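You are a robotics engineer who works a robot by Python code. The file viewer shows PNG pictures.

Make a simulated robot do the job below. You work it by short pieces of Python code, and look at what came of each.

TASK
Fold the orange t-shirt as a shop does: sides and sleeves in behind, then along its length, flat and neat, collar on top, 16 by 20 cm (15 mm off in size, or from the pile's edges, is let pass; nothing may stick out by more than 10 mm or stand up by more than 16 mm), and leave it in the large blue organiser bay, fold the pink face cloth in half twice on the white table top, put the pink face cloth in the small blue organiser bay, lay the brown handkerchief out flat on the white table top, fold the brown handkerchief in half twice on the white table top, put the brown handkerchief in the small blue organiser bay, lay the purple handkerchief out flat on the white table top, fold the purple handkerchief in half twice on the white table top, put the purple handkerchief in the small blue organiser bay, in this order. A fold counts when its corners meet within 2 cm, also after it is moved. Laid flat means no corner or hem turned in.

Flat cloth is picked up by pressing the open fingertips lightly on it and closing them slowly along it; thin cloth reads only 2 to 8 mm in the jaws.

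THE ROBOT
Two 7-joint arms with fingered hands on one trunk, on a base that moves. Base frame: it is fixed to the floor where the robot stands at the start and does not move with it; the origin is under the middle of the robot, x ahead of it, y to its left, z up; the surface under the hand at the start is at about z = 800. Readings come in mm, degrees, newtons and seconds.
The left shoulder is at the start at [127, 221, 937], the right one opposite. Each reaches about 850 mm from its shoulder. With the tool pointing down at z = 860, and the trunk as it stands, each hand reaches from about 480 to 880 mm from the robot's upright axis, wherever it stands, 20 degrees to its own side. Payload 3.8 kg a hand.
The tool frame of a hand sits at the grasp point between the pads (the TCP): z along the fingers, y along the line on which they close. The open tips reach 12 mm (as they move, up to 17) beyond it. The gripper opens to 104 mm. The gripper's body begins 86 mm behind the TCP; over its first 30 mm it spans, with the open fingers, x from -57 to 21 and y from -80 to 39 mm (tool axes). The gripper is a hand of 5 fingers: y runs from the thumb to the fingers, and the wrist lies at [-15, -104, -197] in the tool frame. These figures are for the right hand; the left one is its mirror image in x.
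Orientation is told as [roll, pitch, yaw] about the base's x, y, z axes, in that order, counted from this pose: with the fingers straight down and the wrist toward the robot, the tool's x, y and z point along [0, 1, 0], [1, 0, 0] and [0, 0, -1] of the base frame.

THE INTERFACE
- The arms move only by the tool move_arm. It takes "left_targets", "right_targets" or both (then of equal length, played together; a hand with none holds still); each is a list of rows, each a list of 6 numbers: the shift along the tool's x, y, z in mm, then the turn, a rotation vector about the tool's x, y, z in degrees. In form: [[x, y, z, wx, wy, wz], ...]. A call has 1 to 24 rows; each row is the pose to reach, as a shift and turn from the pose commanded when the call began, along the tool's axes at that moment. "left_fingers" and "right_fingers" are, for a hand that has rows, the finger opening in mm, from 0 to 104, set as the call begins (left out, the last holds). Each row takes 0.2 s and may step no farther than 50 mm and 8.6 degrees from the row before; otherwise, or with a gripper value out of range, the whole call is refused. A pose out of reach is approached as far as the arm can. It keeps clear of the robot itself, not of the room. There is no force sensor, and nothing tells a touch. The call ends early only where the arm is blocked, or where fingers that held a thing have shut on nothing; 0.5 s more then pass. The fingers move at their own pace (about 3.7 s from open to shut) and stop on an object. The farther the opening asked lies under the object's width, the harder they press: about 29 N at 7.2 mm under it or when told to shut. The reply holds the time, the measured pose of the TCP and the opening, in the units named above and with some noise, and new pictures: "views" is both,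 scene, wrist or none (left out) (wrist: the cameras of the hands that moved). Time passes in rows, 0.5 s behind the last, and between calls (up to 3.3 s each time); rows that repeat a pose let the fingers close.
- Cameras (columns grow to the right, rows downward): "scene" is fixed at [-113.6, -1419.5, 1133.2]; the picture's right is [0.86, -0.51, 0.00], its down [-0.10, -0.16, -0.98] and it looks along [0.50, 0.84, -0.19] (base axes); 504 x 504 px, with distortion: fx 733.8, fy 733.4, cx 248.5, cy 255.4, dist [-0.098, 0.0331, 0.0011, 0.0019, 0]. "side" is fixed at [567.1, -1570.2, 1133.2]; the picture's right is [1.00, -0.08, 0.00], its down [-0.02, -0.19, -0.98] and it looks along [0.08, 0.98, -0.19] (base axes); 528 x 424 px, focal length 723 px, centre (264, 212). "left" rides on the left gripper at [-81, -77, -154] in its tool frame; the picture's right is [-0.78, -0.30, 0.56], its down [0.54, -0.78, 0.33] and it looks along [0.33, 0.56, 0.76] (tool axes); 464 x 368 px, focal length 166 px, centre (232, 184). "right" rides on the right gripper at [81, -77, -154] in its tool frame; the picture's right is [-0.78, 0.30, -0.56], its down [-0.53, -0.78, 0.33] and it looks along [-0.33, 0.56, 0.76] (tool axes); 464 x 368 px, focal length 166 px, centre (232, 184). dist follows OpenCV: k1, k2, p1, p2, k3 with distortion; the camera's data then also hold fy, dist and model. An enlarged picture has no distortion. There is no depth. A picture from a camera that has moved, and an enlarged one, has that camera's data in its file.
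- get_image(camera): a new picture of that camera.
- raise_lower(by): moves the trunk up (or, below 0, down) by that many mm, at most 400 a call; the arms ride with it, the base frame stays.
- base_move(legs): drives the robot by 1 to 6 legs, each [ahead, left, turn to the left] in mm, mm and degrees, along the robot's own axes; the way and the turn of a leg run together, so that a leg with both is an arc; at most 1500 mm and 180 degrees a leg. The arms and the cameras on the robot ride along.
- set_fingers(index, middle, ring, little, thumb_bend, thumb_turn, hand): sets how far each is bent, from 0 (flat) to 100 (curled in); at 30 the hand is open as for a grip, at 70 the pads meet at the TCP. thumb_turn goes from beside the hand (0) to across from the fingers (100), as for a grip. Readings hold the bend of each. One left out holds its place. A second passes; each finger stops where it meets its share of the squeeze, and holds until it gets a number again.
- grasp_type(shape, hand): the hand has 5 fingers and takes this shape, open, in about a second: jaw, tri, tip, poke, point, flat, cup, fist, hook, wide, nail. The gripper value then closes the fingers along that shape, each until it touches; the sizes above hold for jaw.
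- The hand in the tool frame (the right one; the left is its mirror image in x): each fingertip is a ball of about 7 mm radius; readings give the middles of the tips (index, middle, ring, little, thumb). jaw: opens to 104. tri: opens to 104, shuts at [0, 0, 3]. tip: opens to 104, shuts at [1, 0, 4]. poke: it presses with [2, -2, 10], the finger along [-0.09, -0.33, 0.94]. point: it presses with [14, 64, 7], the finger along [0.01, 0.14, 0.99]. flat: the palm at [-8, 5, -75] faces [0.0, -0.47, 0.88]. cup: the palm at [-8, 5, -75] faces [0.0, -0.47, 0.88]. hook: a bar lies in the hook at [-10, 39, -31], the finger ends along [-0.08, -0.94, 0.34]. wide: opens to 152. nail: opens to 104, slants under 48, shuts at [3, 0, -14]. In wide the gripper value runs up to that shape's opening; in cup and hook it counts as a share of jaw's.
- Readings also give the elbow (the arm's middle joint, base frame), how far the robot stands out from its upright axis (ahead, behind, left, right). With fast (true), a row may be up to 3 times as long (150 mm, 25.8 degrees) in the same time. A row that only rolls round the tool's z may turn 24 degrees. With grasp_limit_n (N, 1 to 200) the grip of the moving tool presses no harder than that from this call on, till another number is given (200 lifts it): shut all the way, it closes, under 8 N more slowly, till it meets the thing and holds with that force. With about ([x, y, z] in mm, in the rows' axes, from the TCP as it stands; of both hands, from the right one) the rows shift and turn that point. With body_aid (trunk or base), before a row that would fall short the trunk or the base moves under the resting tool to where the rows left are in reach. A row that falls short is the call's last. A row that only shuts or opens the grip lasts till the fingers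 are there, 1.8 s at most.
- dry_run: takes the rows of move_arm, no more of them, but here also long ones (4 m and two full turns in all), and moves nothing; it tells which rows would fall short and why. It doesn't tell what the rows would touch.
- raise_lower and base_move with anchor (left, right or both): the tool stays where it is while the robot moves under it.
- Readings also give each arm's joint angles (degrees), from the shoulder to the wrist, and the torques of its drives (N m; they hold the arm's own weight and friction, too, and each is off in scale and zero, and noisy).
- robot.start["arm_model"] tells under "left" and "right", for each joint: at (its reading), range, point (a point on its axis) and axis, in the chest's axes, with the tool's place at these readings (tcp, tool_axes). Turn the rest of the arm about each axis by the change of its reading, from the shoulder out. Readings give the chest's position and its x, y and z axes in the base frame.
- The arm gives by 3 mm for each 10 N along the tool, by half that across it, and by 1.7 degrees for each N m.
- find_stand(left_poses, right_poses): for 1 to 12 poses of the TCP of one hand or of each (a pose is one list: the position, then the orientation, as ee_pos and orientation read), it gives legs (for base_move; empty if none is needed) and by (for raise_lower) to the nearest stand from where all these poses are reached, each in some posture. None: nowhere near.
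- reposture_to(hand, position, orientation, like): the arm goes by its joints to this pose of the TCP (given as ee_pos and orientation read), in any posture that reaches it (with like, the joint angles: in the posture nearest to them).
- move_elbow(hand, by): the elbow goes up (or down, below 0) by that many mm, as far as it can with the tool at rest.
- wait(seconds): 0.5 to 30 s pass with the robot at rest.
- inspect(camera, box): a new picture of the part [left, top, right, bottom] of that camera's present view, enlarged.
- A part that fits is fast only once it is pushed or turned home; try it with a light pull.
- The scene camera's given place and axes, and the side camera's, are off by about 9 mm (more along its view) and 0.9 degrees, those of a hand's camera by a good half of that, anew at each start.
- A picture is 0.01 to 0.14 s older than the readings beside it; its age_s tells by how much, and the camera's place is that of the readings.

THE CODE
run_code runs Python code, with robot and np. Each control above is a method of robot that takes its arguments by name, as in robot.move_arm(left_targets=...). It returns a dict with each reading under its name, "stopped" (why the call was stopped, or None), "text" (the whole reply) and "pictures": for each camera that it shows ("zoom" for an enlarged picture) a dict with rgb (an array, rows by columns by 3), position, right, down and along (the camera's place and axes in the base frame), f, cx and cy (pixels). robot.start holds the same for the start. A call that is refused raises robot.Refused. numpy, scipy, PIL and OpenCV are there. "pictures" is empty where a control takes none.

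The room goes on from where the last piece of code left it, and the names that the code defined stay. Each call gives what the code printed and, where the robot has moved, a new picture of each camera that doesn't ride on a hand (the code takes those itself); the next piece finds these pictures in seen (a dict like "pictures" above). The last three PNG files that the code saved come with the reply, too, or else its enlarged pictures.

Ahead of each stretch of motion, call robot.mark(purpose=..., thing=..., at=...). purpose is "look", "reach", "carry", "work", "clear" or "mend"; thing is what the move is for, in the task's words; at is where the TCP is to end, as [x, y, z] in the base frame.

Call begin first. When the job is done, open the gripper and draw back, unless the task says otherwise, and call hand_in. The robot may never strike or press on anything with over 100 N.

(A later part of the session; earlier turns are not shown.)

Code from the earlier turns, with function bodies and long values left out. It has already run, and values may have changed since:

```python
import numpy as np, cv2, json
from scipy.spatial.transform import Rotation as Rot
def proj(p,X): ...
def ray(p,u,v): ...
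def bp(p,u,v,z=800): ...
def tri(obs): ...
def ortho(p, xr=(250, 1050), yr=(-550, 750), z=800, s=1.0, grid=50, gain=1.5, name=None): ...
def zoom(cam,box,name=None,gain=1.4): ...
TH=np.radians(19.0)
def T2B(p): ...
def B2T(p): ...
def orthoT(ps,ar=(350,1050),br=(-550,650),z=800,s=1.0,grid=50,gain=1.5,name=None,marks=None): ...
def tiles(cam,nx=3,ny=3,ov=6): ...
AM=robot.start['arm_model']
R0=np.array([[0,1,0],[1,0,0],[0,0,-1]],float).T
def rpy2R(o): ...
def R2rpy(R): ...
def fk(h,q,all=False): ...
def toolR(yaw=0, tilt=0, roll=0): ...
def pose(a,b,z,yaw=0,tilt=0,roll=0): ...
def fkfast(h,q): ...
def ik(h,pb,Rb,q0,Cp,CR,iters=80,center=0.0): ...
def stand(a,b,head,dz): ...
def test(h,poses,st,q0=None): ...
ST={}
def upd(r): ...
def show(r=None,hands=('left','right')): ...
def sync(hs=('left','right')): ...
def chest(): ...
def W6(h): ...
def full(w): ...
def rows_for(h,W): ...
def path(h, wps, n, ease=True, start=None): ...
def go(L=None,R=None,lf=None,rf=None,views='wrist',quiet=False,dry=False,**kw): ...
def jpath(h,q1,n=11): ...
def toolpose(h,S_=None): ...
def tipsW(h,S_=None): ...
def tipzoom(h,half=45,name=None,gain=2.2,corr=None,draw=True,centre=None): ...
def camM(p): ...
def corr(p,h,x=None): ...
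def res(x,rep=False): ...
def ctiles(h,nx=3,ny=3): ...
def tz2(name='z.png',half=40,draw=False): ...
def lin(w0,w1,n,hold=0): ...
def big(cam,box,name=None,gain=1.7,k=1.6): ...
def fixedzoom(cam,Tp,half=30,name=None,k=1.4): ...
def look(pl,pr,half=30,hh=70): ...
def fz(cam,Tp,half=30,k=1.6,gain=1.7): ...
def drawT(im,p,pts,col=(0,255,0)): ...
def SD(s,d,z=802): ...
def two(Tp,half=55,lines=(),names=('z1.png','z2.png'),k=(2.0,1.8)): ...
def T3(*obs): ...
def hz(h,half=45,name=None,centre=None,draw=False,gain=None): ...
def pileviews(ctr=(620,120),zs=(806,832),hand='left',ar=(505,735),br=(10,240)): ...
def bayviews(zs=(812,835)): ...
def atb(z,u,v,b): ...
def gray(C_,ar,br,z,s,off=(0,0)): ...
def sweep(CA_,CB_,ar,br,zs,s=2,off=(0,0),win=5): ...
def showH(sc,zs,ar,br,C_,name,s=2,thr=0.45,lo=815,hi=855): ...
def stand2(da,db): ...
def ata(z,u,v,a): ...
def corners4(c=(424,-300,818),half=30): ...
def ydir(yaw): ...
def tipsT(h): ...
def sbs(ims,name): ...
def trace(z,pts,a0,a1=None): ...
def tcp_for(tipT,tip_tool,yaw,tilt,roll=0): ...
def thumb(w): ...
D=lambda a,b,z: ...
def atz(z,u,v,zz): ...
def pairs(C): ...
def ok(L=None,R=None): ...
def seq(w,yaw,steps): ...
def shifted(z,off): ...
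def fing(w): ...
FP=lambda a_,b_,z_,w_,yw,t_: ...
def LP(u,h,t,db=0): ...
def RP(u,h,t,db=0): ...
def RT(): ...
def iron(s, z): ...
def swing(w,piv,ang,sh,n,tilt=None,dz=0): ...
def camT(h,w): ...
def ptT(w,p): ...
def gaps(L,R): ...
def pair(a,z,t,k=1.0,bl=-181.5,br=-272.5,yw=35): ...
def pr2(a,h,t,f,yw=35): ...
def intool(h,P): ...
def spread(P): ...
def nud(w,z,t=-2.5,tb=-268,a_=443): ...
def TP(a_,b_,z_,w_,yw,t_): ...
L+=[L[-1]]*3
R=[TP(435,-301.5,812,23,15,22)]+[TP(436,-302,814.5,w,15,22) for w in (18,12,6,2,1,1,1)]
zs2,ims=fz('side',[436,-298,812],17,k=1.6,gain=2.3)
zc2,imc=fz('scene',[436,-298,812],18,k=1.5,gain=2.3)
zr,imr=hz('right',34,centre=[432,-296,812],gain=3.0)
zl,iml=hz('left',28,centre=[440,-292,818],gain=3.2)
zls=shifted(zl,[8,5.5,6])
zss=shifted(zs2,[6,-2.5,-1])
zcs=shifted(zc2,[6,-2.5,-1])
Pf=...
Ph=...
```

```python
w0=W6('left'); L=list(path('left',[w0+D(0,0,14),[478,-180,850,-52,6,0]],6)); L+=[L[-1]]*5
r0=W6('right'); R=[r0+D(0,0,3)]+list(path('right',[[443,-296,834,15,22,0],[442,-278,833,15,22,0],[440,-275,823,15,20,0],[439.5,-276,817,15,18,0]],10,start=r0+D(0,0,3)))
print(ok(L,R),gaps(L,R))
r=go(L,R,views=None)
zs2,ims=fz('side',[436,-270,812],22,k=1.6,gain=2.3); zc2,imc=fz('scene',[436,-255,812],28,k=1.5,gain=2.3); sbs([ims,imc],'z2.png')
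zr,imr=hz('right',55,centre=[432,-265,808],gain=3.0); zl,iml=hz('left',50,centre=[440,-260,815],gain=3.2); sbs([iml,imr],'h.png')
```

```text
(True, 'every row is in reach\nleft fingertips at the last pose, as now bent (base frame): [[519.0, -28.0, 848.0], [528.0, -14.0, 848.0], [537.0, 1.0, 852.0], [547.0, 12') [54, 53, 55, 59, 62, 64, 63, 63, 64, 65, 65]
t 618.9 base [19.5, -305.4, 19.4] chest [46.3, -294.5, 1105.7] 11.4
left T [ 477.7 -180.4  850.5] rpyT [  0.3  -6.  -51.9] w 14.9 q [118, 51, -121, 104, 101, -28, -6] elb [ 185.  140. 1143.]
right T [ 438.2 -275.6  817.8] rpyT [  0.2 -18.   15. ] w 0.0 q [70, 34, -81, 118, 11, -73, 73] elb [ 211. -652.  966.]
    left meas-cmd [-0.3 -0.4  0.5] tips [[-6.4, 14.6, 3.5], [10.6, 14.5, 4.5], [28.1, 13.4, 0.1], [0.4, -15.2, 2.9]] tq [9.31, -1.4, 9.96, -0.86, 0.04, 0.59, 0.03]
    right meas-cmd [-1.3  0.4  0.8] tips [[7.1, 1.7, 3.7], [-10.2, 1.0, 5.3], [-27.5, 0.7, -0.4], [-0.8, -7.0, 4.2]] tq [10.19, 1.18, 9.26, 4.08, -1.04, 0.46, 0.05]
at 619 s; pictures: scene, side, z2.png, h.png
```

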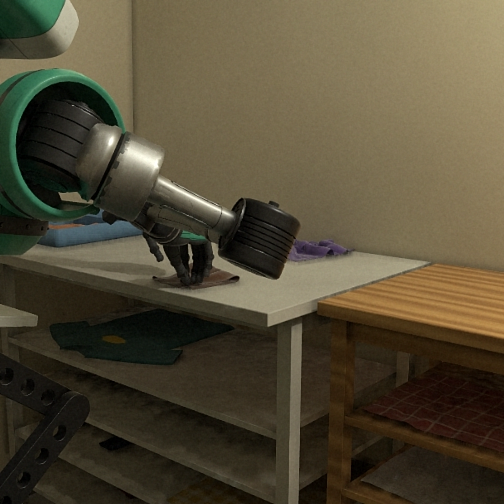

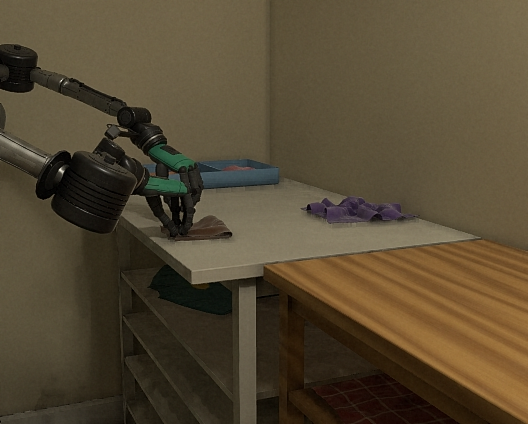

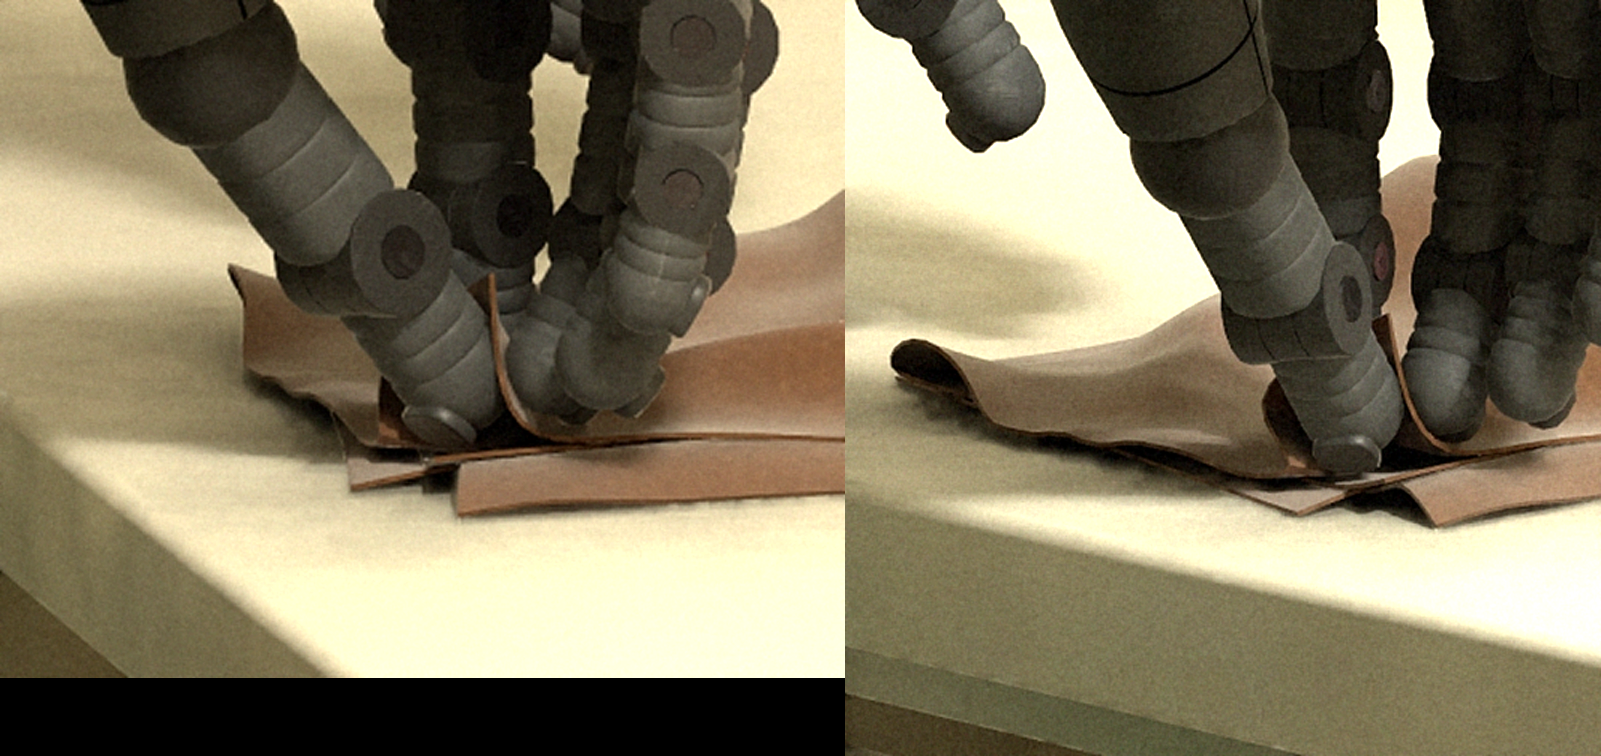

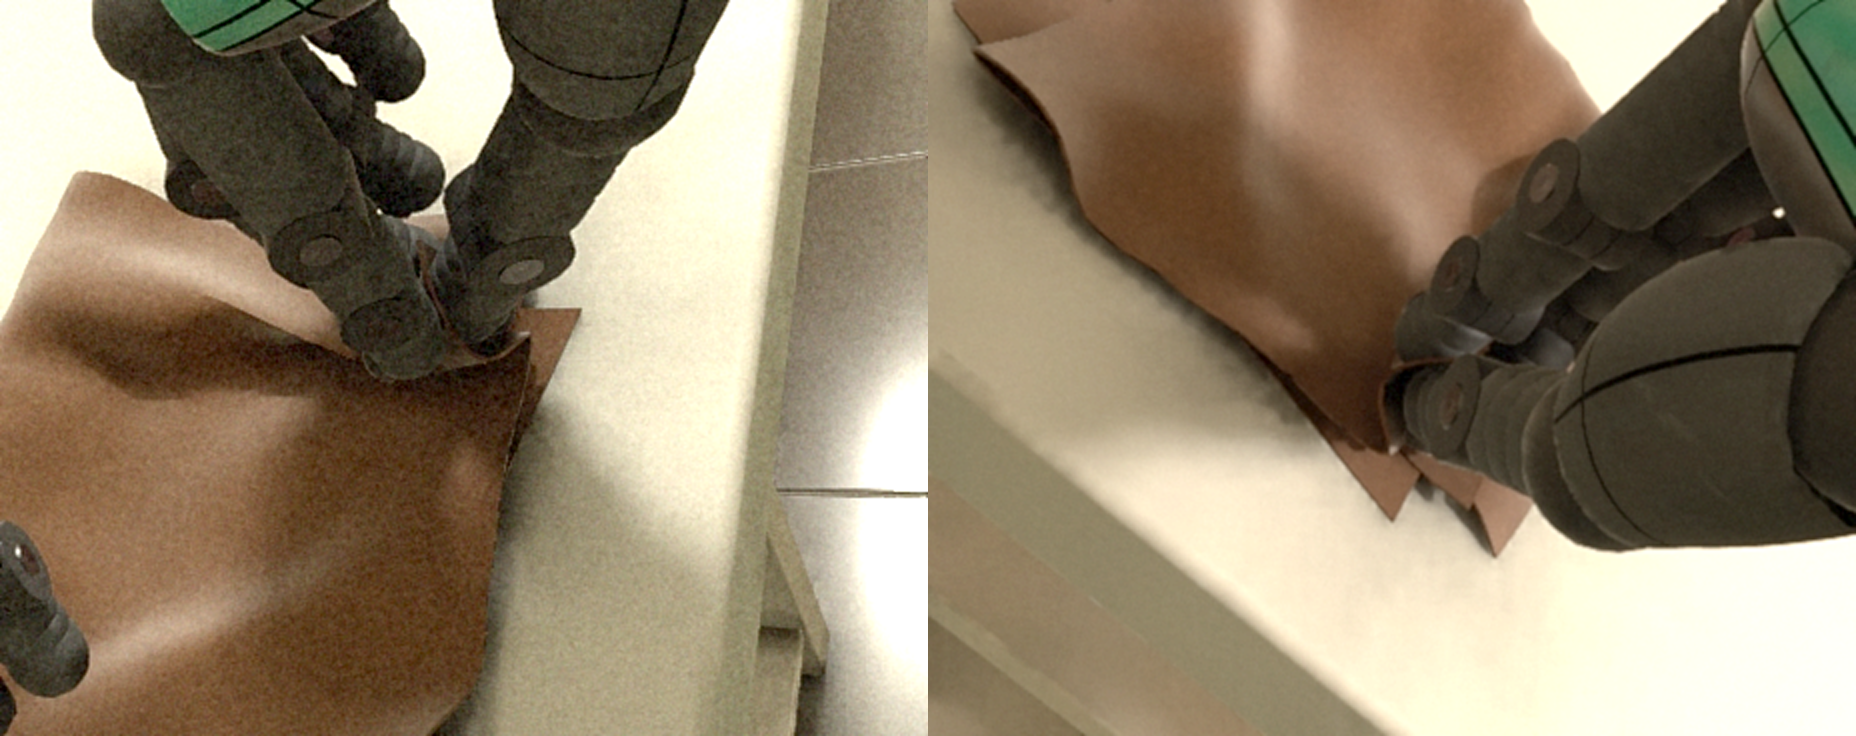

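```python
robot.mark(purpose='mend',thing='brown handkerchief',at=list(T2B([440,-330,1100])))
r0=W6('right'); R=list(path('right',[[445,-280,860,14,20,0],[455,-290,950,12,22,0],[450,-310,1040,10,25,0],[440,-325,1105,10,25,0]],20))
L=list(path('left',[[440,-140,880,-45,20,0],[390,-110,905,-40,35,0]],12)); L+=[L[-1]]*8
print(ok(L,R),gaps(L,R))
r=go(L,R,lf=40,views=None)
zs,zc=two([440,-300,950],90)
zl,iml=hz('left',150,centre=[440,-300,930],gain=2.6,name='h.png')
```

```text
(True, 'every row is in reach\nleft fingertips at the last pose, as now bent (base frame): [[415.0, 12.0, 910.0], [421.0, 28.0, 910.0], [425.0, 44.0, 913.0], [426.0, 60.') [67, 71, 77, 86, 97, 111, 126, 142, 150, 158, 168, 179, 191, 203, 215, 224, 233, 240, 248, 254]
t 623.4 base [19.5, -305.4, 19.4] chest [46.3, -294.5, 1105.5] 11.4
left T [ 389.9 -110.4  905.3] rpyT [  0.3 -34.8 -40.2] w 41.0 q [116, 94, -122, 135, 57, -6, 19] elb [  -8.  221. 1083.]
right T [ 438.2 -324.5 1105.2] rpyT [  0.  -24.8  10.3] w 0.0 q [94, 35, -56, 124, 42, -95, 62] elb [ 242. -660. 1083.]
    left meas-cmd [-0.1 -0.4  0.3] tips [[-6.3, 27.4, 4.4], [10.6, 27.5, 3.1], [27.9, 27.8, 0.4], [1.0, -27.9, 3.0]] tq [4.13, -1.45, 8.37, 1.09, -0.06, 0.78, 0.01]
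    right meas-cmd [-1.8  0.5  0.2] tips [[7.1, 1.7, 3.7], [-10.2, 1.0, 5.3], [-27.5, 0.7, -0.4], [-0.8, -7.0, 4.2]] tq [11.46, 0.99, 8.96, -1.1, -1.13, 0.53, 0.12]
at 625 s; pictures: scene, side, z1.png, z2.png, h.png
```

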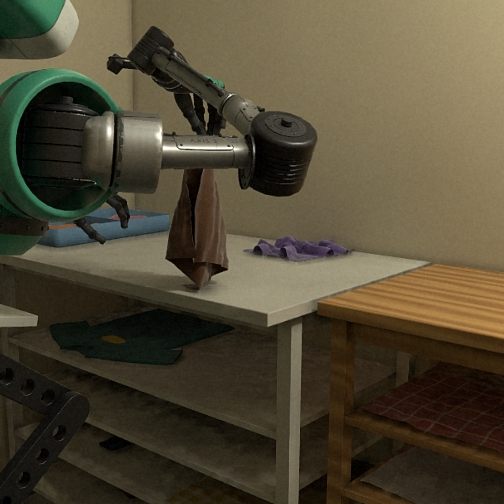

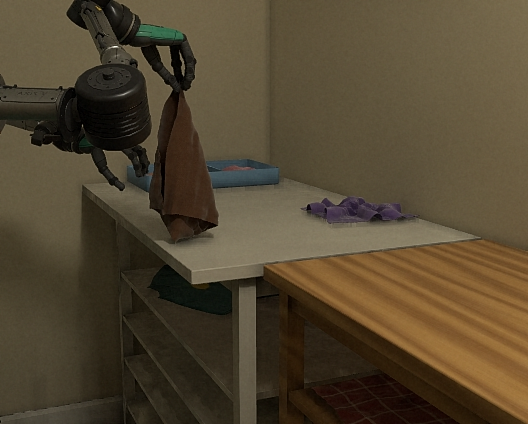

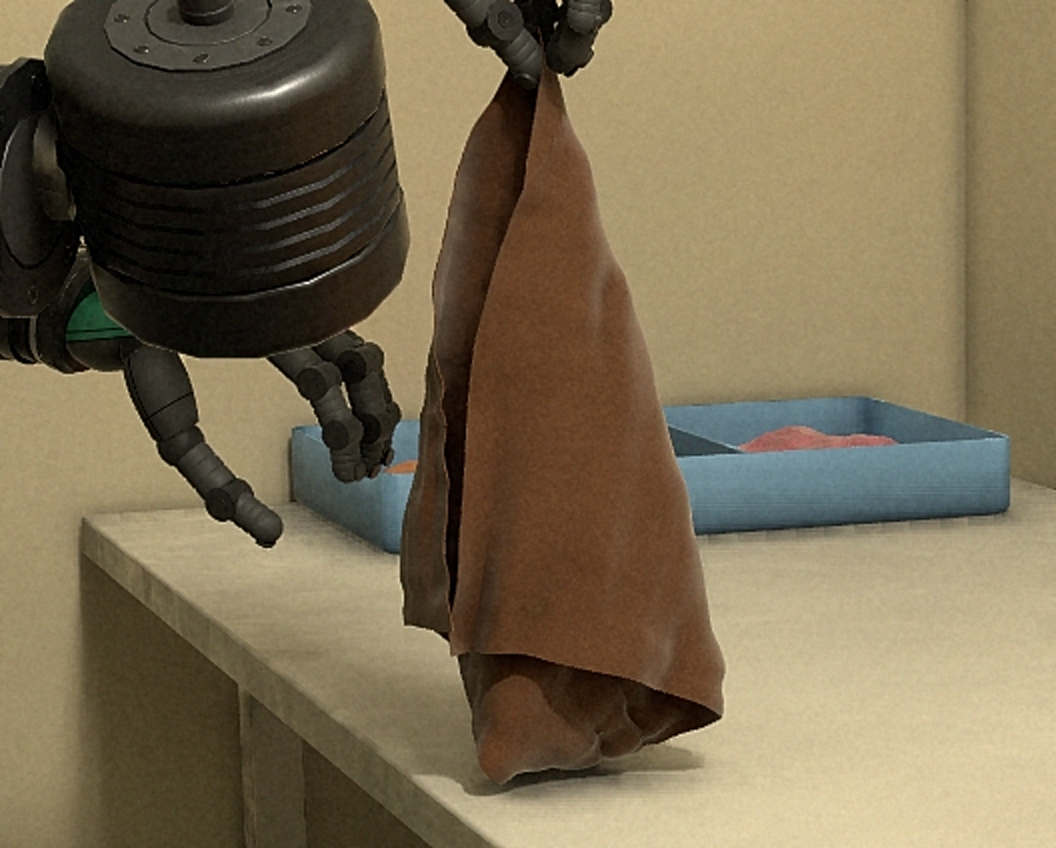

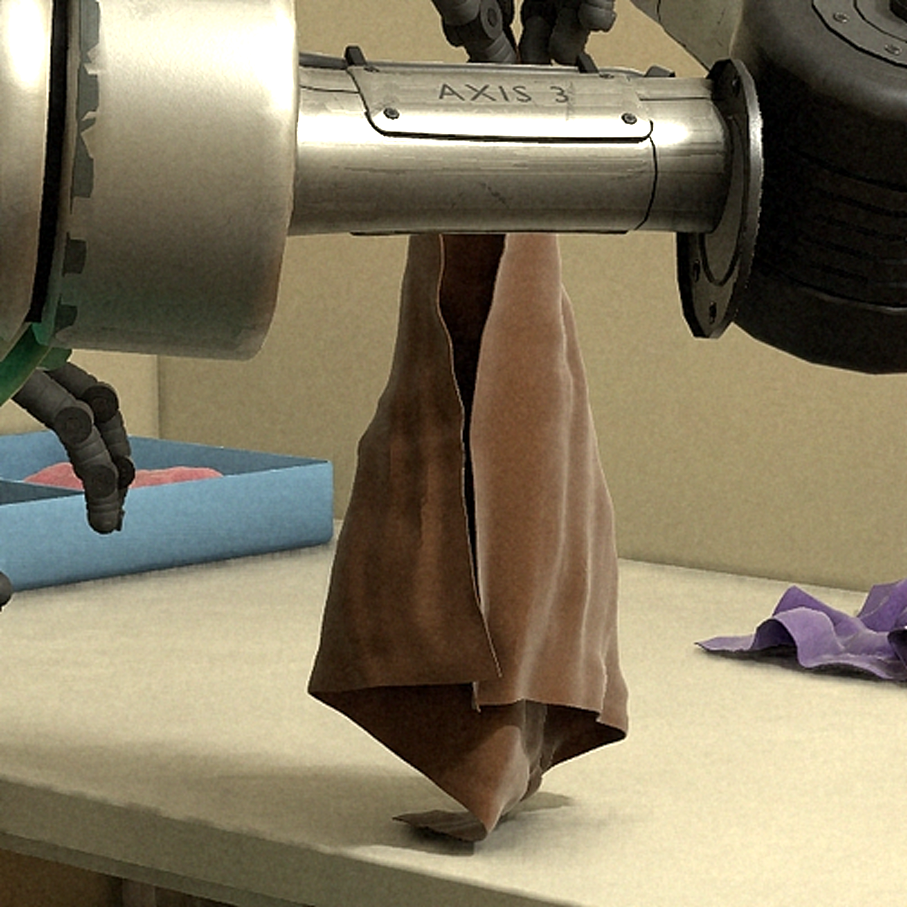

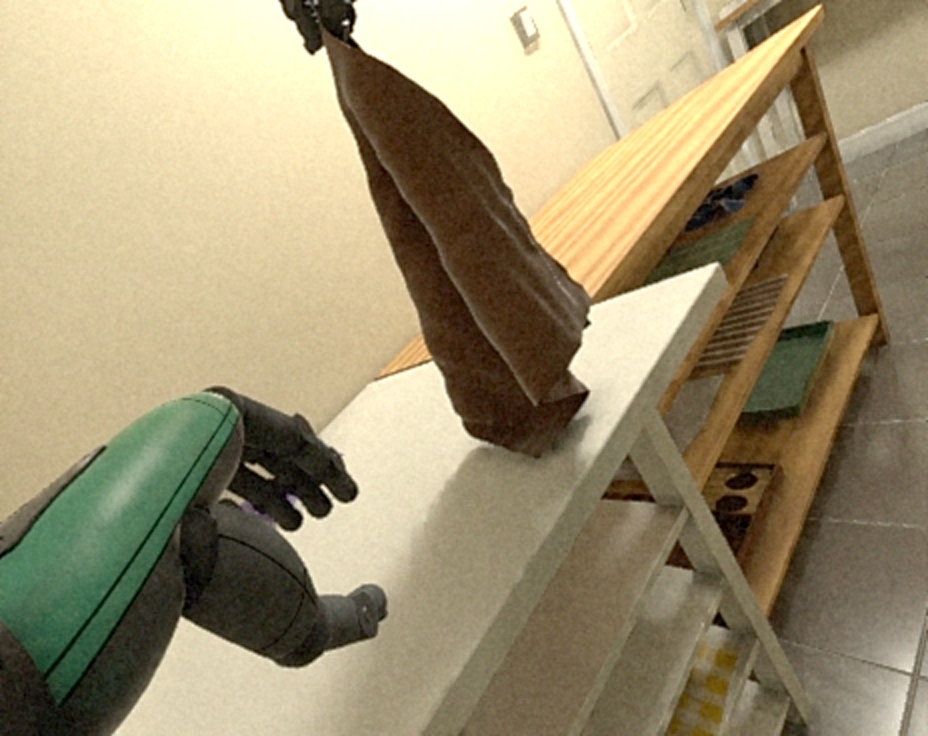

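```python
zs2,ims=fz('side',[400,-330,880],30,k=1.6,gain=2.4); zc2,imc=fz('scene',[400,-330,880],32,k=1.5,gain=2.4); sbs([ims,imc],'z2.png'); print(ims.shape)
T3((zs,447,628),(zc,500,677)); T3((zs,452,655),(zc,478,712)); T3((zs,405,623),(zc,310,692)); T3((zs,723,715),(zc,627,735))
zl,iml=hz('left',45,centre=[400,-320,875],gain=3.2); zr,imr=hz('right',60,centre=[410,-320,900],gain=3.2); sbs([iml,imr],'h.png')
```

```text
(678, 845, 3)
[ 379.3 -381.7  882.2] [array([-0.2,  1.4]), array([ 0.2, -1.6])]
[ 385.9 -363.7  866.6] [array([-0.3,  3.6]), array([ 0.1, -4. ])]
[ 392.9 -264.8  861.3] [array([-0.4,  5.8]), array([-0. , -6.4])]
[ 517.3 -319.7  826.5] [array([ 0. , -7.7]), array([0.8, 8. ])]
at 625 s; pictures: z2.png, h.png
```

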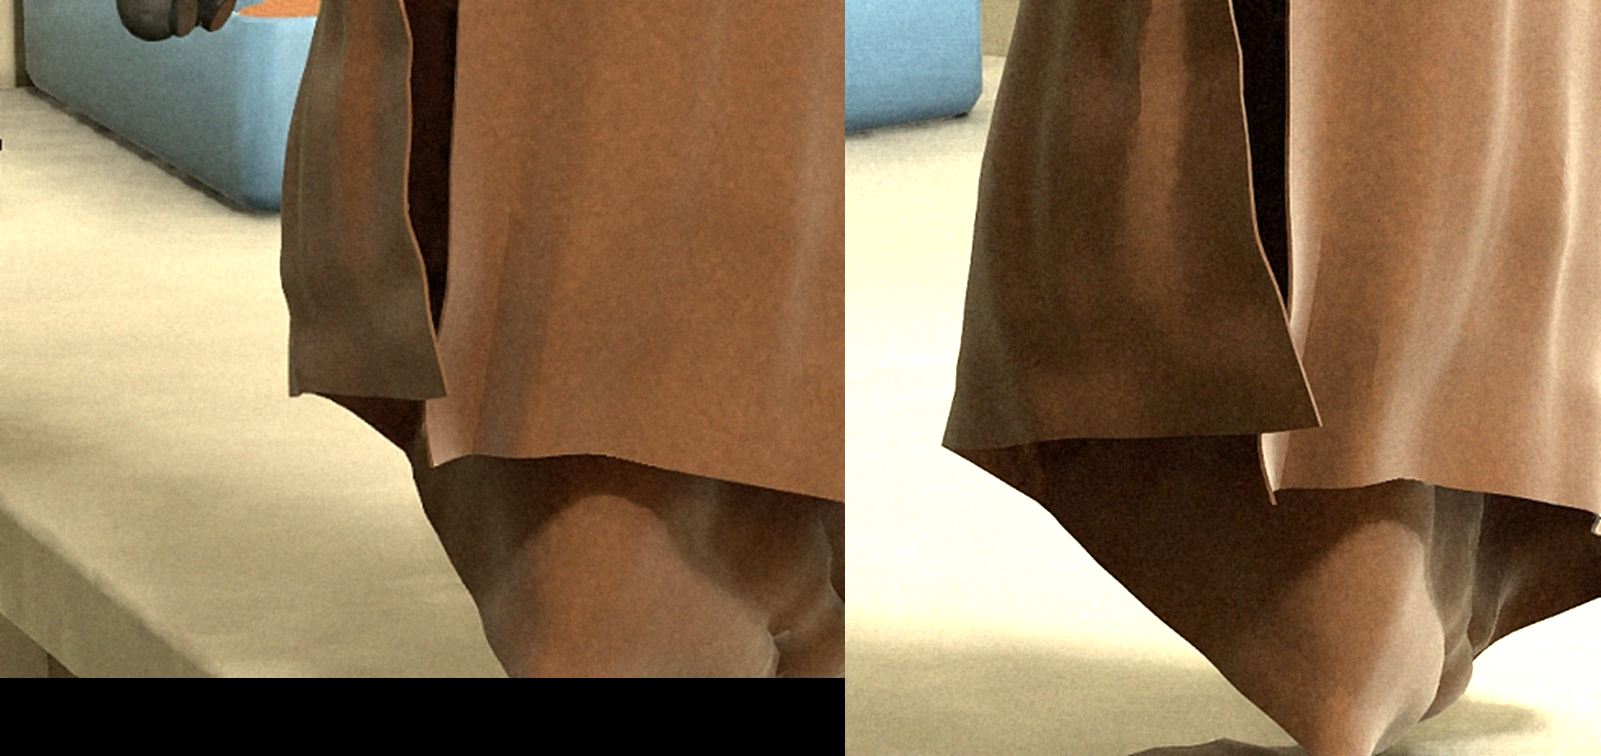

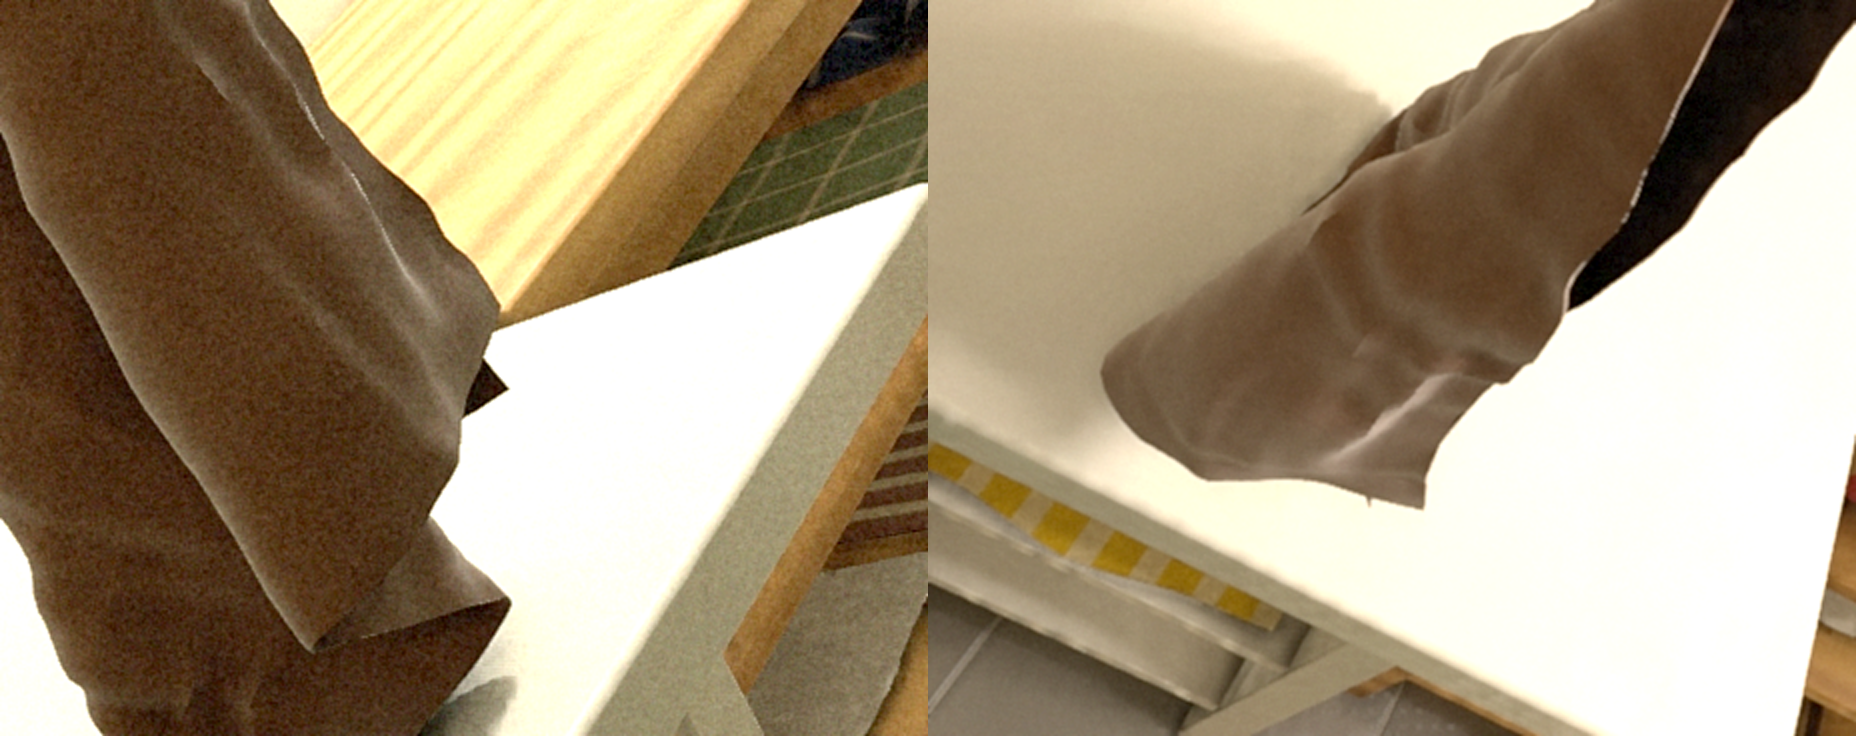

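```python
print(np.round(AM['right']['range']).tolist()); print(np.round(AM['left']['range']).tolist())
st=stand2(0,0)
for (a_,b_,z_,t_) in [(500,-330,1110,25),(520,-360,1110,12),(480,-380,1110,5)]:
    print('---',a_,b_,z_,t_)
    test('right',[pose(440+(a_-440)*min(1,i/3),-325+(b_+325)*min(1,i/3),z_,y_,25+(t_-25)*min(1,i/3)) for i,y_ in enumerate([0,-15,-30,-45,-60,-75])],st,ST['right_joint angles'])
print('left')
l0=W6('left')
for az in (-10,10,30):
    wT=np.array([450,-300,882,90+az,0,-80]); 
    from scipy.spatial.transform import Slerp
    sl=Slerp([0,1],Rot.from_matrix([toolR(*l0[3:]),toolR(*wT[3:])]))
    ps=[list(T2B(l0[:3]+(wT[:3]-l0[:3])*t))+list(R2rpy(sl(t).as_matrix())) for t in (0.25,0.5,0.75,1)]
    print(az, np.round(np.degrees((Rot.from_matrix(toolR(*l0[3:])).inv()*Rot.from_matrix(toolR(*wT[3:]))).magnitude())))
    test('left',ps,st,ST['left_joint angles'])
```

```text
[[-66.0, 170.0], [-23.0, 147.0], [-147.0, 147.0], [2.0, 144.0], [-164.0, 164.0], [-115.0, 115.0], [-172.0, 172.0]]
[[-66.0, 170.0], [-23.0, 147.0], [-147.0, 147.0], [2.0, 144.0], [-164.0, 164.0], [-115.0, 115.0], [-172.0, 172.0]]
--- 500 -330 1110 25
r [ 440. -325. 1110.] err 0 0 [  98.   30.  -60.  121.   37. -105.   69.] elbow [ 256. -634. 1097.]
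r [ 460. -327. 1110.] err 0 0 [ 107.   24.  -70.  112.   37. -113.   81.] elbow [ 265. -605. 1136.]
r [ 480. -328. 1110.] err 0 0 [ 124.   18.  -88.  100.   51. -113.   97.] elbow [ 254. -573. 1207.]
r [ 500. -330. 1110.] err 0 0 [ 133.    7. -102.   84.   64. -112.  107.] elbow [ 241. -520. 1247.]
r [ 500. -330. 1110.] err 0 0 [ 140.   -5. -116.   68.   82. -113.  113.] elbow [ 221. -460. 1268.]
r [ 500. -330. 1110.] err 0 0 [ 142.  -21. -138.   48.  105. -113.  112.] elbow [ 202. -390. 1256.]
--- 520 -360 1110 12
r [ 440. -325. 1110.] err 0 0 [  98.   30.  -60.  121.   37. -105.   69.] elbow [ 256. -634. 1097.]
r [ 467. -337. 1110.] err 0 0 [ 105.   24.  -66.  109.   39. -113.   77.] elbow [ 265. -608. 1126.]
r [ 493. -348. 1110.] err 0 0 [ 119.   21.  -81.   95.   53. -112.   90.] elbow [ 258. -589. 1187.]
r [ 520. -360. 1110.] err 0 0 [ 125.   14.  -90.   78.   62. -113.   97.] elbow [ 255. -553. 1213.]
r [ 520. -360. 1110.] err 0 0 [ 134.    4. -106.   65.   78. -113.  107.] elbow [ 240. -507. 1248.]
r [ 520. -360. 1110.] err 0 0 [ 138.   -8. -124.   49.   97. -113.  111.] elbow [ 226. -448. 1256.]
--- 480 -380 1110 5
r [ 440. -325. 1110.] err 0 0 [  98.   30.  -60.  121.   37. -105.   69.] elbow [ 256. -634. 1097.]
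r [ 453. -343. 1110.] err 0 0 [ 108.   27.  -68.  111.   45. -113.   80.] elbow [ 259. -619. 1140.]
r [ 467. -362. 1110.] err 0 0 [ 122.   25.  -82.  100.   62. -112.   93.] elbow [ 247. -610. 1200.]
r [ 480. -380. 1110.] err 0 0 [ 129.   22.  -91.   87.   74. -113.  101.] elbow [ 239. -593. 1228.]
r [ 480. -380. 1110.] err 0 0 [ 137.   14. -104.   78.   86. -113.  112.] elbow [ 228. -557. 1262.]
r [ 480. -380. 1110.] err 0 0 [ 143.    5. -117.   68.  101. -113.  120.] elbow [ 216. -514. 1282.]
left
-10 116.0
l [ 405. -158.  899.] err 0 0 [ 122.   76. -145.  138.  -45.  -42.  142.] elbow [  71.  208. 1105.]
l [ 420. -205.  894.] err 0 0 [ 101.   51. -131.  134.  -35.  -84.  159.] elbow [ 185.  142. 1078.]
l [ 435. -252.  888.] err 0 0 [  82.   31. -111.  121.  -26. -108.  170.] elbow [230.  56. 998.]
l [ 450. -300.  882.] err 0 0 [  54.   11.  -81.  102.  -40. -112.  170.] elbow [185. -44. 885.]
10 129.0
l [ 405. -158.  899.] err 0 0 [ 118.   73. -144.  139.  -46.  -53.  141.] elbow [  89.  202. 1105.]
l [ 420. -205.  894.] err 0 0 [  93.   43. -126.  131.  -34. -100.  155.] elbow [ 209.  112. 1049.]
l [ 435. -252.  888.] err 0 0 [  54.   22.  -86.  111.  -49. -112.  151.] elbow [178.  12. 893.]
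l [ 450. -300.  882.] err 0 0 [  38.  -10.  -61.   83.  -68. -113.  162.] elbow [ 125. -148.  851.]
30 143.0
l [ 405. -158.  899.] err 0 0 [ 115.   68. -144.  139.  -46.  -65.  140.] elbow [ 112.  192. 1104.]
l [ 420. -205.  894.] err 0 0 [  85.   36. -120.  125.  -37. -113.  150.] elbow [ 221.   81. 1014.]
l [ 435. -252.  888.] err 0 0 [  40.    8.  -71.   97.  -71. -113.  142.] elbow [133. -60. 845.]
l [ 450. -300.  882.] err 16 8 [  34.  -21.  -49.   71.  -83. -113.  166.] elbow [ 106. -197.  861.]
at 625 s; pictures: none, as the robot has not moved
```

```python
def slerpW(w0,w1,n,ease=True):
    sl=Slerp([0,1],Rot.from_matrix([toolR(*w0[3:]),toolR(*w1[3:])])); out=[]
    for i in range(1,n+1):
        t=i/n
        if ease: t=0.5*t+0.5*(0.5-0.5*np.cos(np.pi*t))
        out.append(R2W(np.array(w0[:3])+(np.array(w1[:3])-np.array(w0[:3]))*t,sl(t).as_matrix()))
    return out
def R2W(p,R_):
    M=(Rot.from_euler('z',-np.degrees(TH),degrees=True).as_matrix()@R_); e_=Rot.from_matrix(R0.T@M).as_euler('ZXY',degrees=True)
    return np.r_[p,-e_[0],-e_[1],e_[2]]
def reach(h,w1,n=4):
    q=ST[h+'_joint angles']
    for w in slerpW(W6(h),np.array(w1,float),n,False):
        q,ep,er,pts=ik(h,T2B(w[:3]),toolR(*w[3:]),q,*st,iters=40)
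    return q,ep,er,B2T(pts[3])
def rot2(v,d): c,s=np.cos(np.radians(d)),np.sin(np.radians(d)); return np.array([c*v[0]-s*v[1],s*v[0]+c*v[1]])
for (a_,b_) in [(500,-330),(560,-330),(560,-270),(600,-330),(500,-250)]:
    for yw_ in (-35,-50,-65):
        q,ep,er,el=reach('right',[a_,b_,1105,yw_,25,0])
        c=np.array([a_,b_])+rot2([-59,-45],yw_-10)
        s_=f'{a_} {b_} yaw {yw_} R err {ep:.0f} {er:.0f} q {np.round(q)} elb {np.round(el)} | '
        for roll in (-55,-75):
            az=90+yw_-10-50
            ql,ep,er,el=reach('left',[c[0],c[1],893,90+az,0,roll])
            s_+=f'\n      az {az} roll {roll} err {ep:.0f} {er:.0f} q {np.round(ql)} elb {np.round(el)}'
        print(s_)
```

```text
500 -330 yaw -35 R err 0 0 q [ 124.   14.  -92.   92.   52. -113.   99.] elb [ 256. -556. 1210.] | 
      az -5 roll -55 err 31 14 q [  72.   15.  -85.  110.    1. -113.  170.] elb [238. -23. 958.]
      az -5 roll -75 err 0 0 q [  41.   -0.  -70.  100.  -55. -113.  155.] elb [ 138. -100.  849.]
500 -330 yaw -50 R err 0 0 q [ 135.    3. -107.   79.   70. -113.  110.] elb [ 236. -502. 1255.] | 
      az -20 roll -55 err 7 3 q [  81.   20.  -92.  117.    9. -113.  170.] elb [251.   2. 998.]
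      az -20 roll -75 err 0 0 q [  62.   19.  -88.  115.  -27. -112.  170.] elb [207.  -4. 918.]
500 -330 yaw -65 R err 0 0 q [ 141.  -10. -121.   63.   88. -113.  114.] elb [ 217. -440. 1266.] | 
      az -35 roll -55 err 0 0 q [  91.   31. -100.  125.   13.  -98.  170.] elb [ 245.   53. 1045.]
      az -35 roll -75 err 0 0 q [ 63.  34. -88. 124. -25. -91. 170.] elb [188.  69. 939.]
560 -330 yaw -35 R err 0 0 q [ 106.    8.  -72.   78.   24. -113.   80.] elb [ 280. -525. 1132.] | 
      az -5 roll -55 err 17 7 q [  79.    8.  -86.   94.    9. -113.  170.] elb [258. -61. 989.]
      az -5 roll -75 err 0 0 q [  57.    2.  -76.   91.  -36. -113.  166.] elb [199. -91. 898.]
560 -330 yaw -50 R err 0 0 q [ 122.   -0.  -95.   62.   49. -113.   96.] elb [ 262. -481. 1199.] | 
      az -20 roll -55 err 0 0 q [  86.   17.  -93.  105.   13. -108.  170.] elb [ 262.  -15. 1018.]
      az -20 roll -75 err 0 0 q [  64.   18.  -84.  106.  -24. -103.  170.] elb [216.  -9. 927.]
560 -330 yaw -65 R err 0 0 q [ 127.  -16. -113.   37.   67. -113.   99.] elb [ 240. -407. 1204.] | 
      az -35 roll -55 err 0 0 q [  97.   29. -103.  114.   17.  -88.  170.] elb [ 253.   44. 1069.]
      az -35 roll -75 err 0 0 q [ 66.  32. -84. 114. -21. -83. 170.] elb [200.  60. 948.]
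560 -270 yaw -35 R err 0 0 q [ 108.   -4.  -72.   66.   22. -112.   80.] elb [ 275. -465. 1138.] | 
      az -5 roll -55 err 13 6 q [  79.   19.  -86.  105.    9. -113.  170.] elb [250.  -2. 992.]
      az -5 roll -75 err 0 0 q [  57.   13.  -76.  101.  -33. -113.  166.] elb [198. -31. 900.]
560 -270 yaw -50 R err 0 0 q [ 119.  -15.  -90.   44.   42. -112.   92.] elb [ 249. -410. 1181.] | 
      az -20 roll -55 err 0 0 q [  87.   28.  -94.  114.   13. -105.  170.] elb [ 246.   42. 1027.]
      az -20 roll -75 err 0 0 q [ 62.  29. -82. 114. -24. -99. 170.] elb [196.  47. 932.]
560 -270 yaw -65 R err 14 5 q [ 123.  -21. -103.   33.   57. -113.   99.] elb [ 233. -381. 1189.] | 
      az -35 roll -55 err 0 0 q [ 100.   40. -107.  120.   16.  -82.  170.] elb [ 226.   95. 1083.]
      az -35 roll -75 err 0 0 q [ 62.  43. -80. 120. -21. -77. 169.] elb [166. 108. 953.]
600 -330 yaw -35 R err 0 0 q [ 106.    4.  -71.   66.   21. -106.   76.] elb [ 280. -503. 1132.] | 
      az -5 roll -55 err 3 1 q [  82.    2.  -87.   83.   11. -113.  170.] elb [ 262.  -89. 1003.]
      az -5 roll -75 err 0 0 q [  63.    1.  -78.   83.  -28. -109.  170.] elb [219. -95. 922.]
600 -330 yaw -50 R err 0 0 q [ 110.   -8.  -75.   46.   21. -110.   82.] elb [ 269. -445. 1150.] | 
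      az -20 roll -55 err 0 0 q [  89.   15.  -95.   98.   17. -101.  170.] elb [ 268.  -22. 1035.]
      az -20 roll -75 err 0 0 q [ 66.  16. -82.  98. -22. -97. 170.] elb [222. -17. 934.]
600 -330 yaw -65 R err 8 3 q [ 117.  -21.  -90.   20.   36. -108.   88.] elb [ 240. -381. 1167.] | 
      az -35 roll -55 err 0 0 q [  98.   27. -104.  106.   19.  -82.  168.] elb [ 257.   35. 1075.]
      az -35 roll -75 err 0 0 q [ 68.  30. -83. 106. -18. -77. 170.] elb [210.  50. 954.]
500 -250 yaw -35 R err 0 0 q [ 124.   -1.  -91.   77.   52. -113.   99.] elb [ 257. -476. 1210.] | 
      az -5 roll -55 err 23 12 q [  73.   30.  -84.  122.    4. -113.  170.] elb [220.  51. 971.]
      az -5 roll -75 err 0 0 q [  38.   15.  -67.  114.  -52. -111.  155.] elb [126. -24. 845.]
500 -250 yaw -50 R err 0 0 q [ 133.  -13. -106.   60.   70. -113.  106.] elb [ 228. -419. 1237.] | 
      az -20 roll -55 err 0 0 q [  81.   34.  -92.  127.    8. -113.  170.] elb [ 227.   68. 1007.]
      az -20 roll -75 err 0 0 q [  58.   35.  -84.  126.  -29. -105.  170.] elb [172.  74. 925.]
500 -250 yaw -65 R err 9 4 q [ 137.  -21. -119.   48.   87. -113.  111.] elb [ 209. -384. 1240.] | 
      az -35 roll -55 err 0 0 q [  96.   48. -106.  133.   11.  -89.  170.] elb [ 200.  125. 1069.]
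      az -35 roll -75 err 0 0 q [ 56.  51. -80. 132. -26. -81. 170.] elb [132. 137. 954.]
at 625 s; pictures: none, as the robot has not moved
```

```python
robot.mark(purpose='reach',thing='brown handkerchief',at=list(T2B([415,-265,900])))
R=list(path('right',[[520,-328,1112,-18,25,0],[580,-330,1112,-48,25,0]],18))
L=slerpW(W6('left'),np.array([412,-262,900,70,0,-60.]),18)
print(ok(L,R),gaps(L,R)); print(np.round(L[-1],1))
```

```text
(True, 'every row is in reach\nleft fingertips at the last pose, as now bent (base frame): [[482.0, -88.0, 903.0], [472.0, -87.0, 889.0], [461.0, -86.0, 876.0], [443.0, ') [254, 254, 254, 250, 245, 242, 239, 239, 242, 247, 254, 253, 252, 254, 257, 261, 264, 268]
[ 412. -262.  900.   70.    0.  -60.]
at 625 s; pictures: scene, side
```

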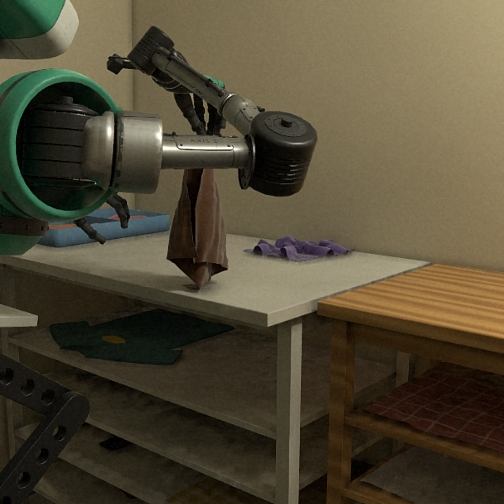

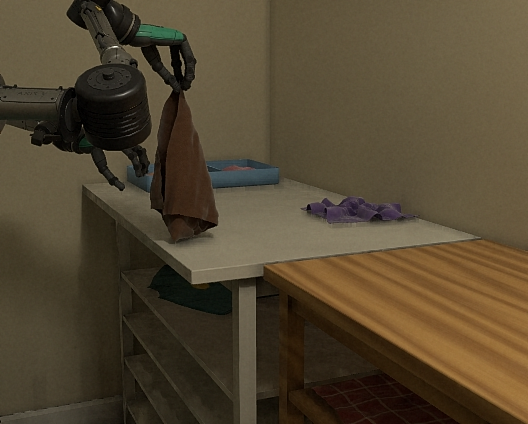

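```python
r=go(L,R,lf=44,views=None)
zs,zc=two([520,-300,930],70)
zl,iml=hz('left',110,gain=2.8,name='h.png')
```

```text
t 628.9 base [19.5, -305.4, 19.4] chest [46.3, -294.6, 1105.9] 11.4
left T [ 411.7 -261.8  900.4] rpyT [-60.   0.  70.] w 44.5 q [52, 22, -72, 126, -23, -115, 149] elb [175.  15. 892.]
right T [ 578.8 -328.8 1112.3] rpyT [  0.  -25.1 -47.7] w 0.0 q [111, -3, -76, 58, 24, -115, 83] elb [ 273. -469. 1153.]
    left meas-cmd [-0.3  0.2  0.4] tips [[-5.6, 28.5, 4.0], [11.8, 29.3, 4.1], [28.3, 30.4, -0.1], [0.0, -30.2, 2.9]] tq [6.73, -1.08, 5.91, 3.08, -1.48, 0.23, 0.01]
    right meas-cmd [-1.2  1.2  0.3] tips [[7.1, 1.7, 3.7], [-10.2, 1.0, 5.3], [-27.5, 0.7, -0.4], [0.5, -8.0, 4.4]] tq [14.18, 2.37, 6.94, 0.88, -1.26, 0.25, 0.04]
at 630 s; pictures: scene, side, z1.png, z2.png, h.png
```

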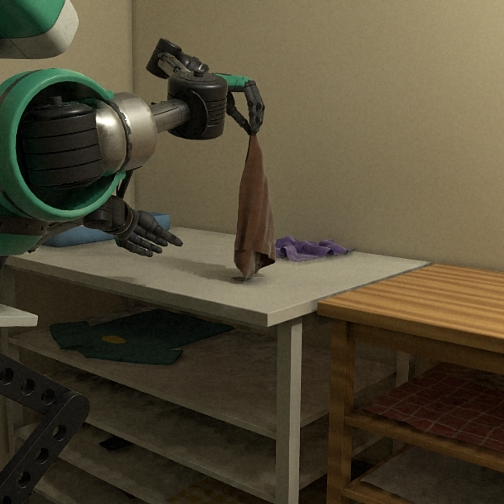

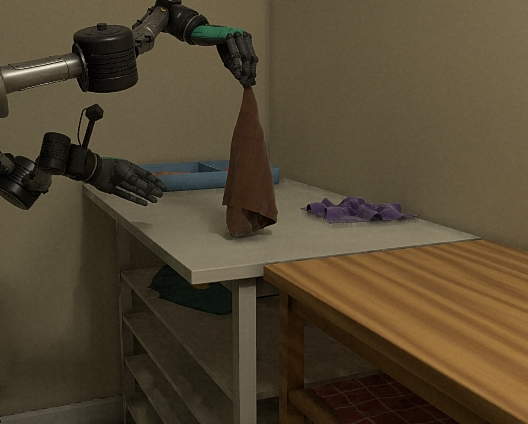

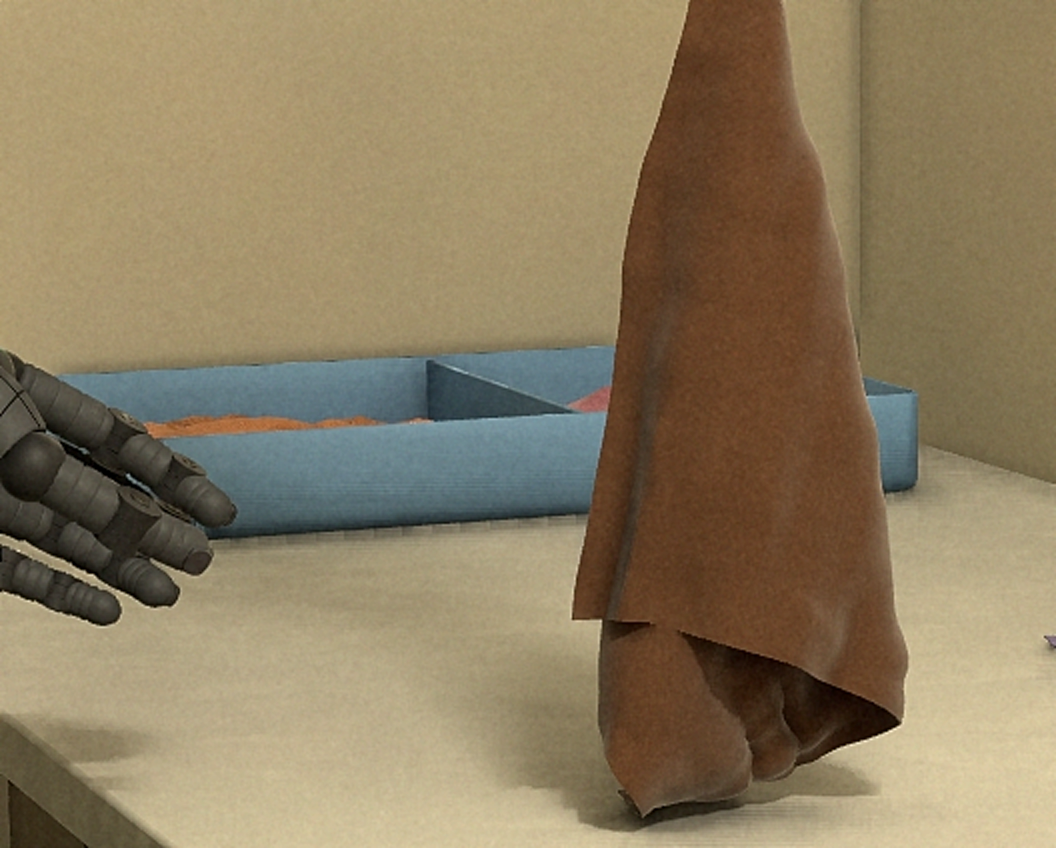

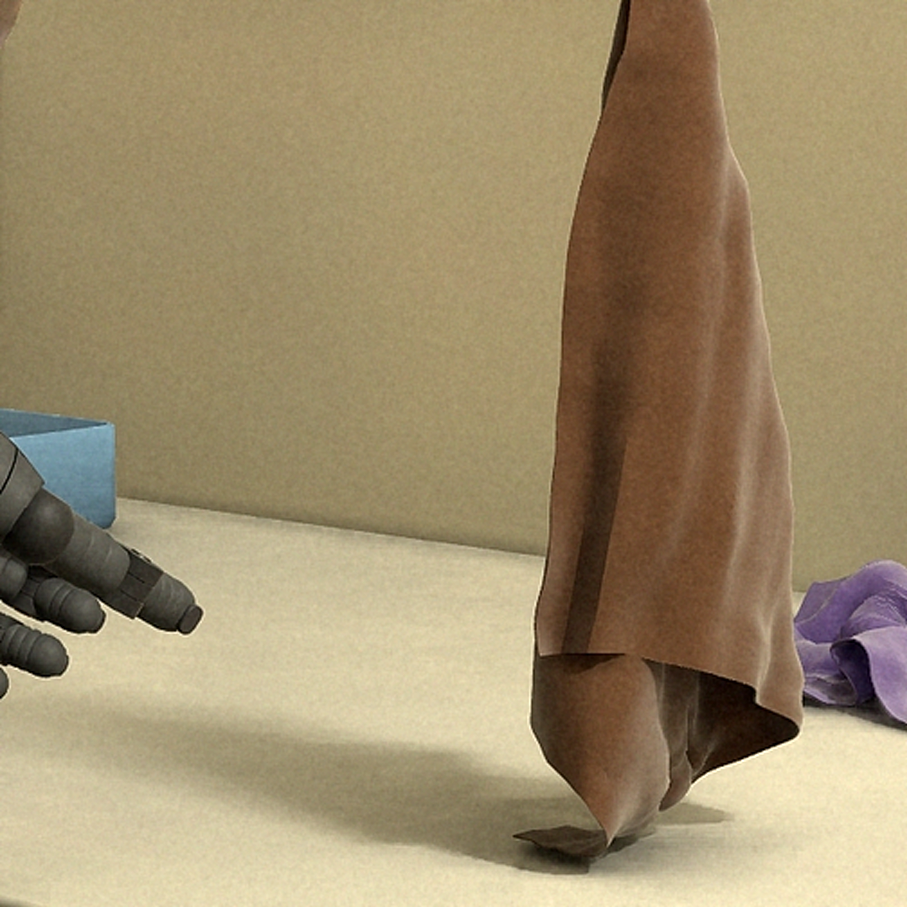

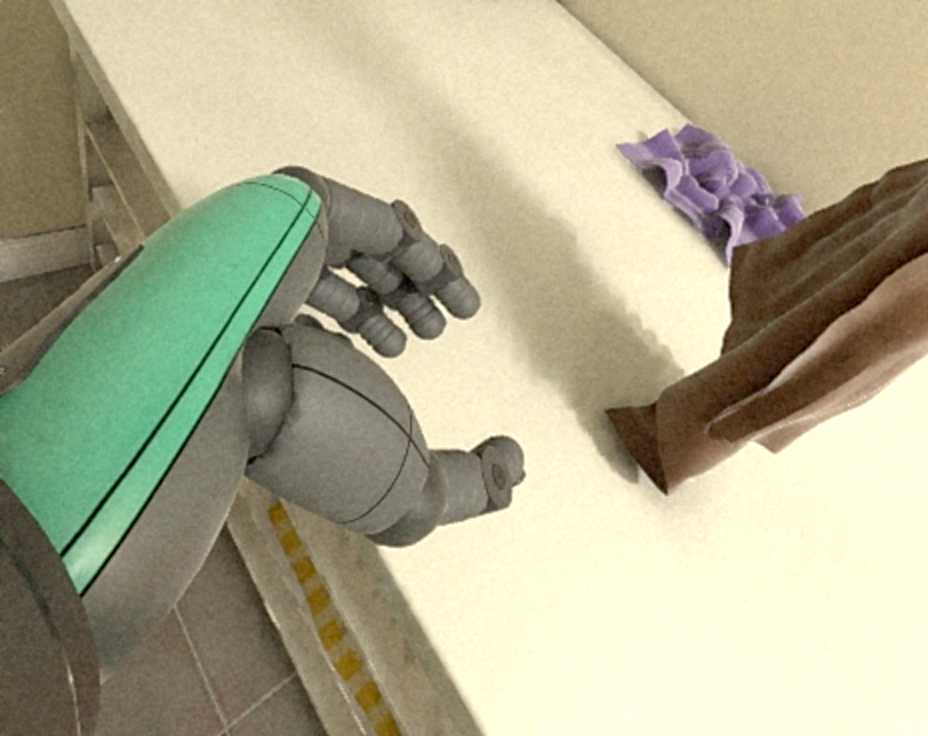

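```python
zl,iml=hz('left',50,centre=[530,-315,900],gain=3.4); zr,imr=hz('right',55,centre=[535,-320,900],gain=3.2); sbs([iml,imr],'h.png')
print('A'); T3((zs,573,618),(zc,541,656))
zl2,iml2=hz('left',100,centre=[550,-320,960],gain=3.2,name='h2.png')
```

```text
A
[ 520.3 -336.3  870.4] [array([-0.2,  0.5]), array([ 0.3, -0.7])]
at 630 s; pictures: h.png, h2.png
```

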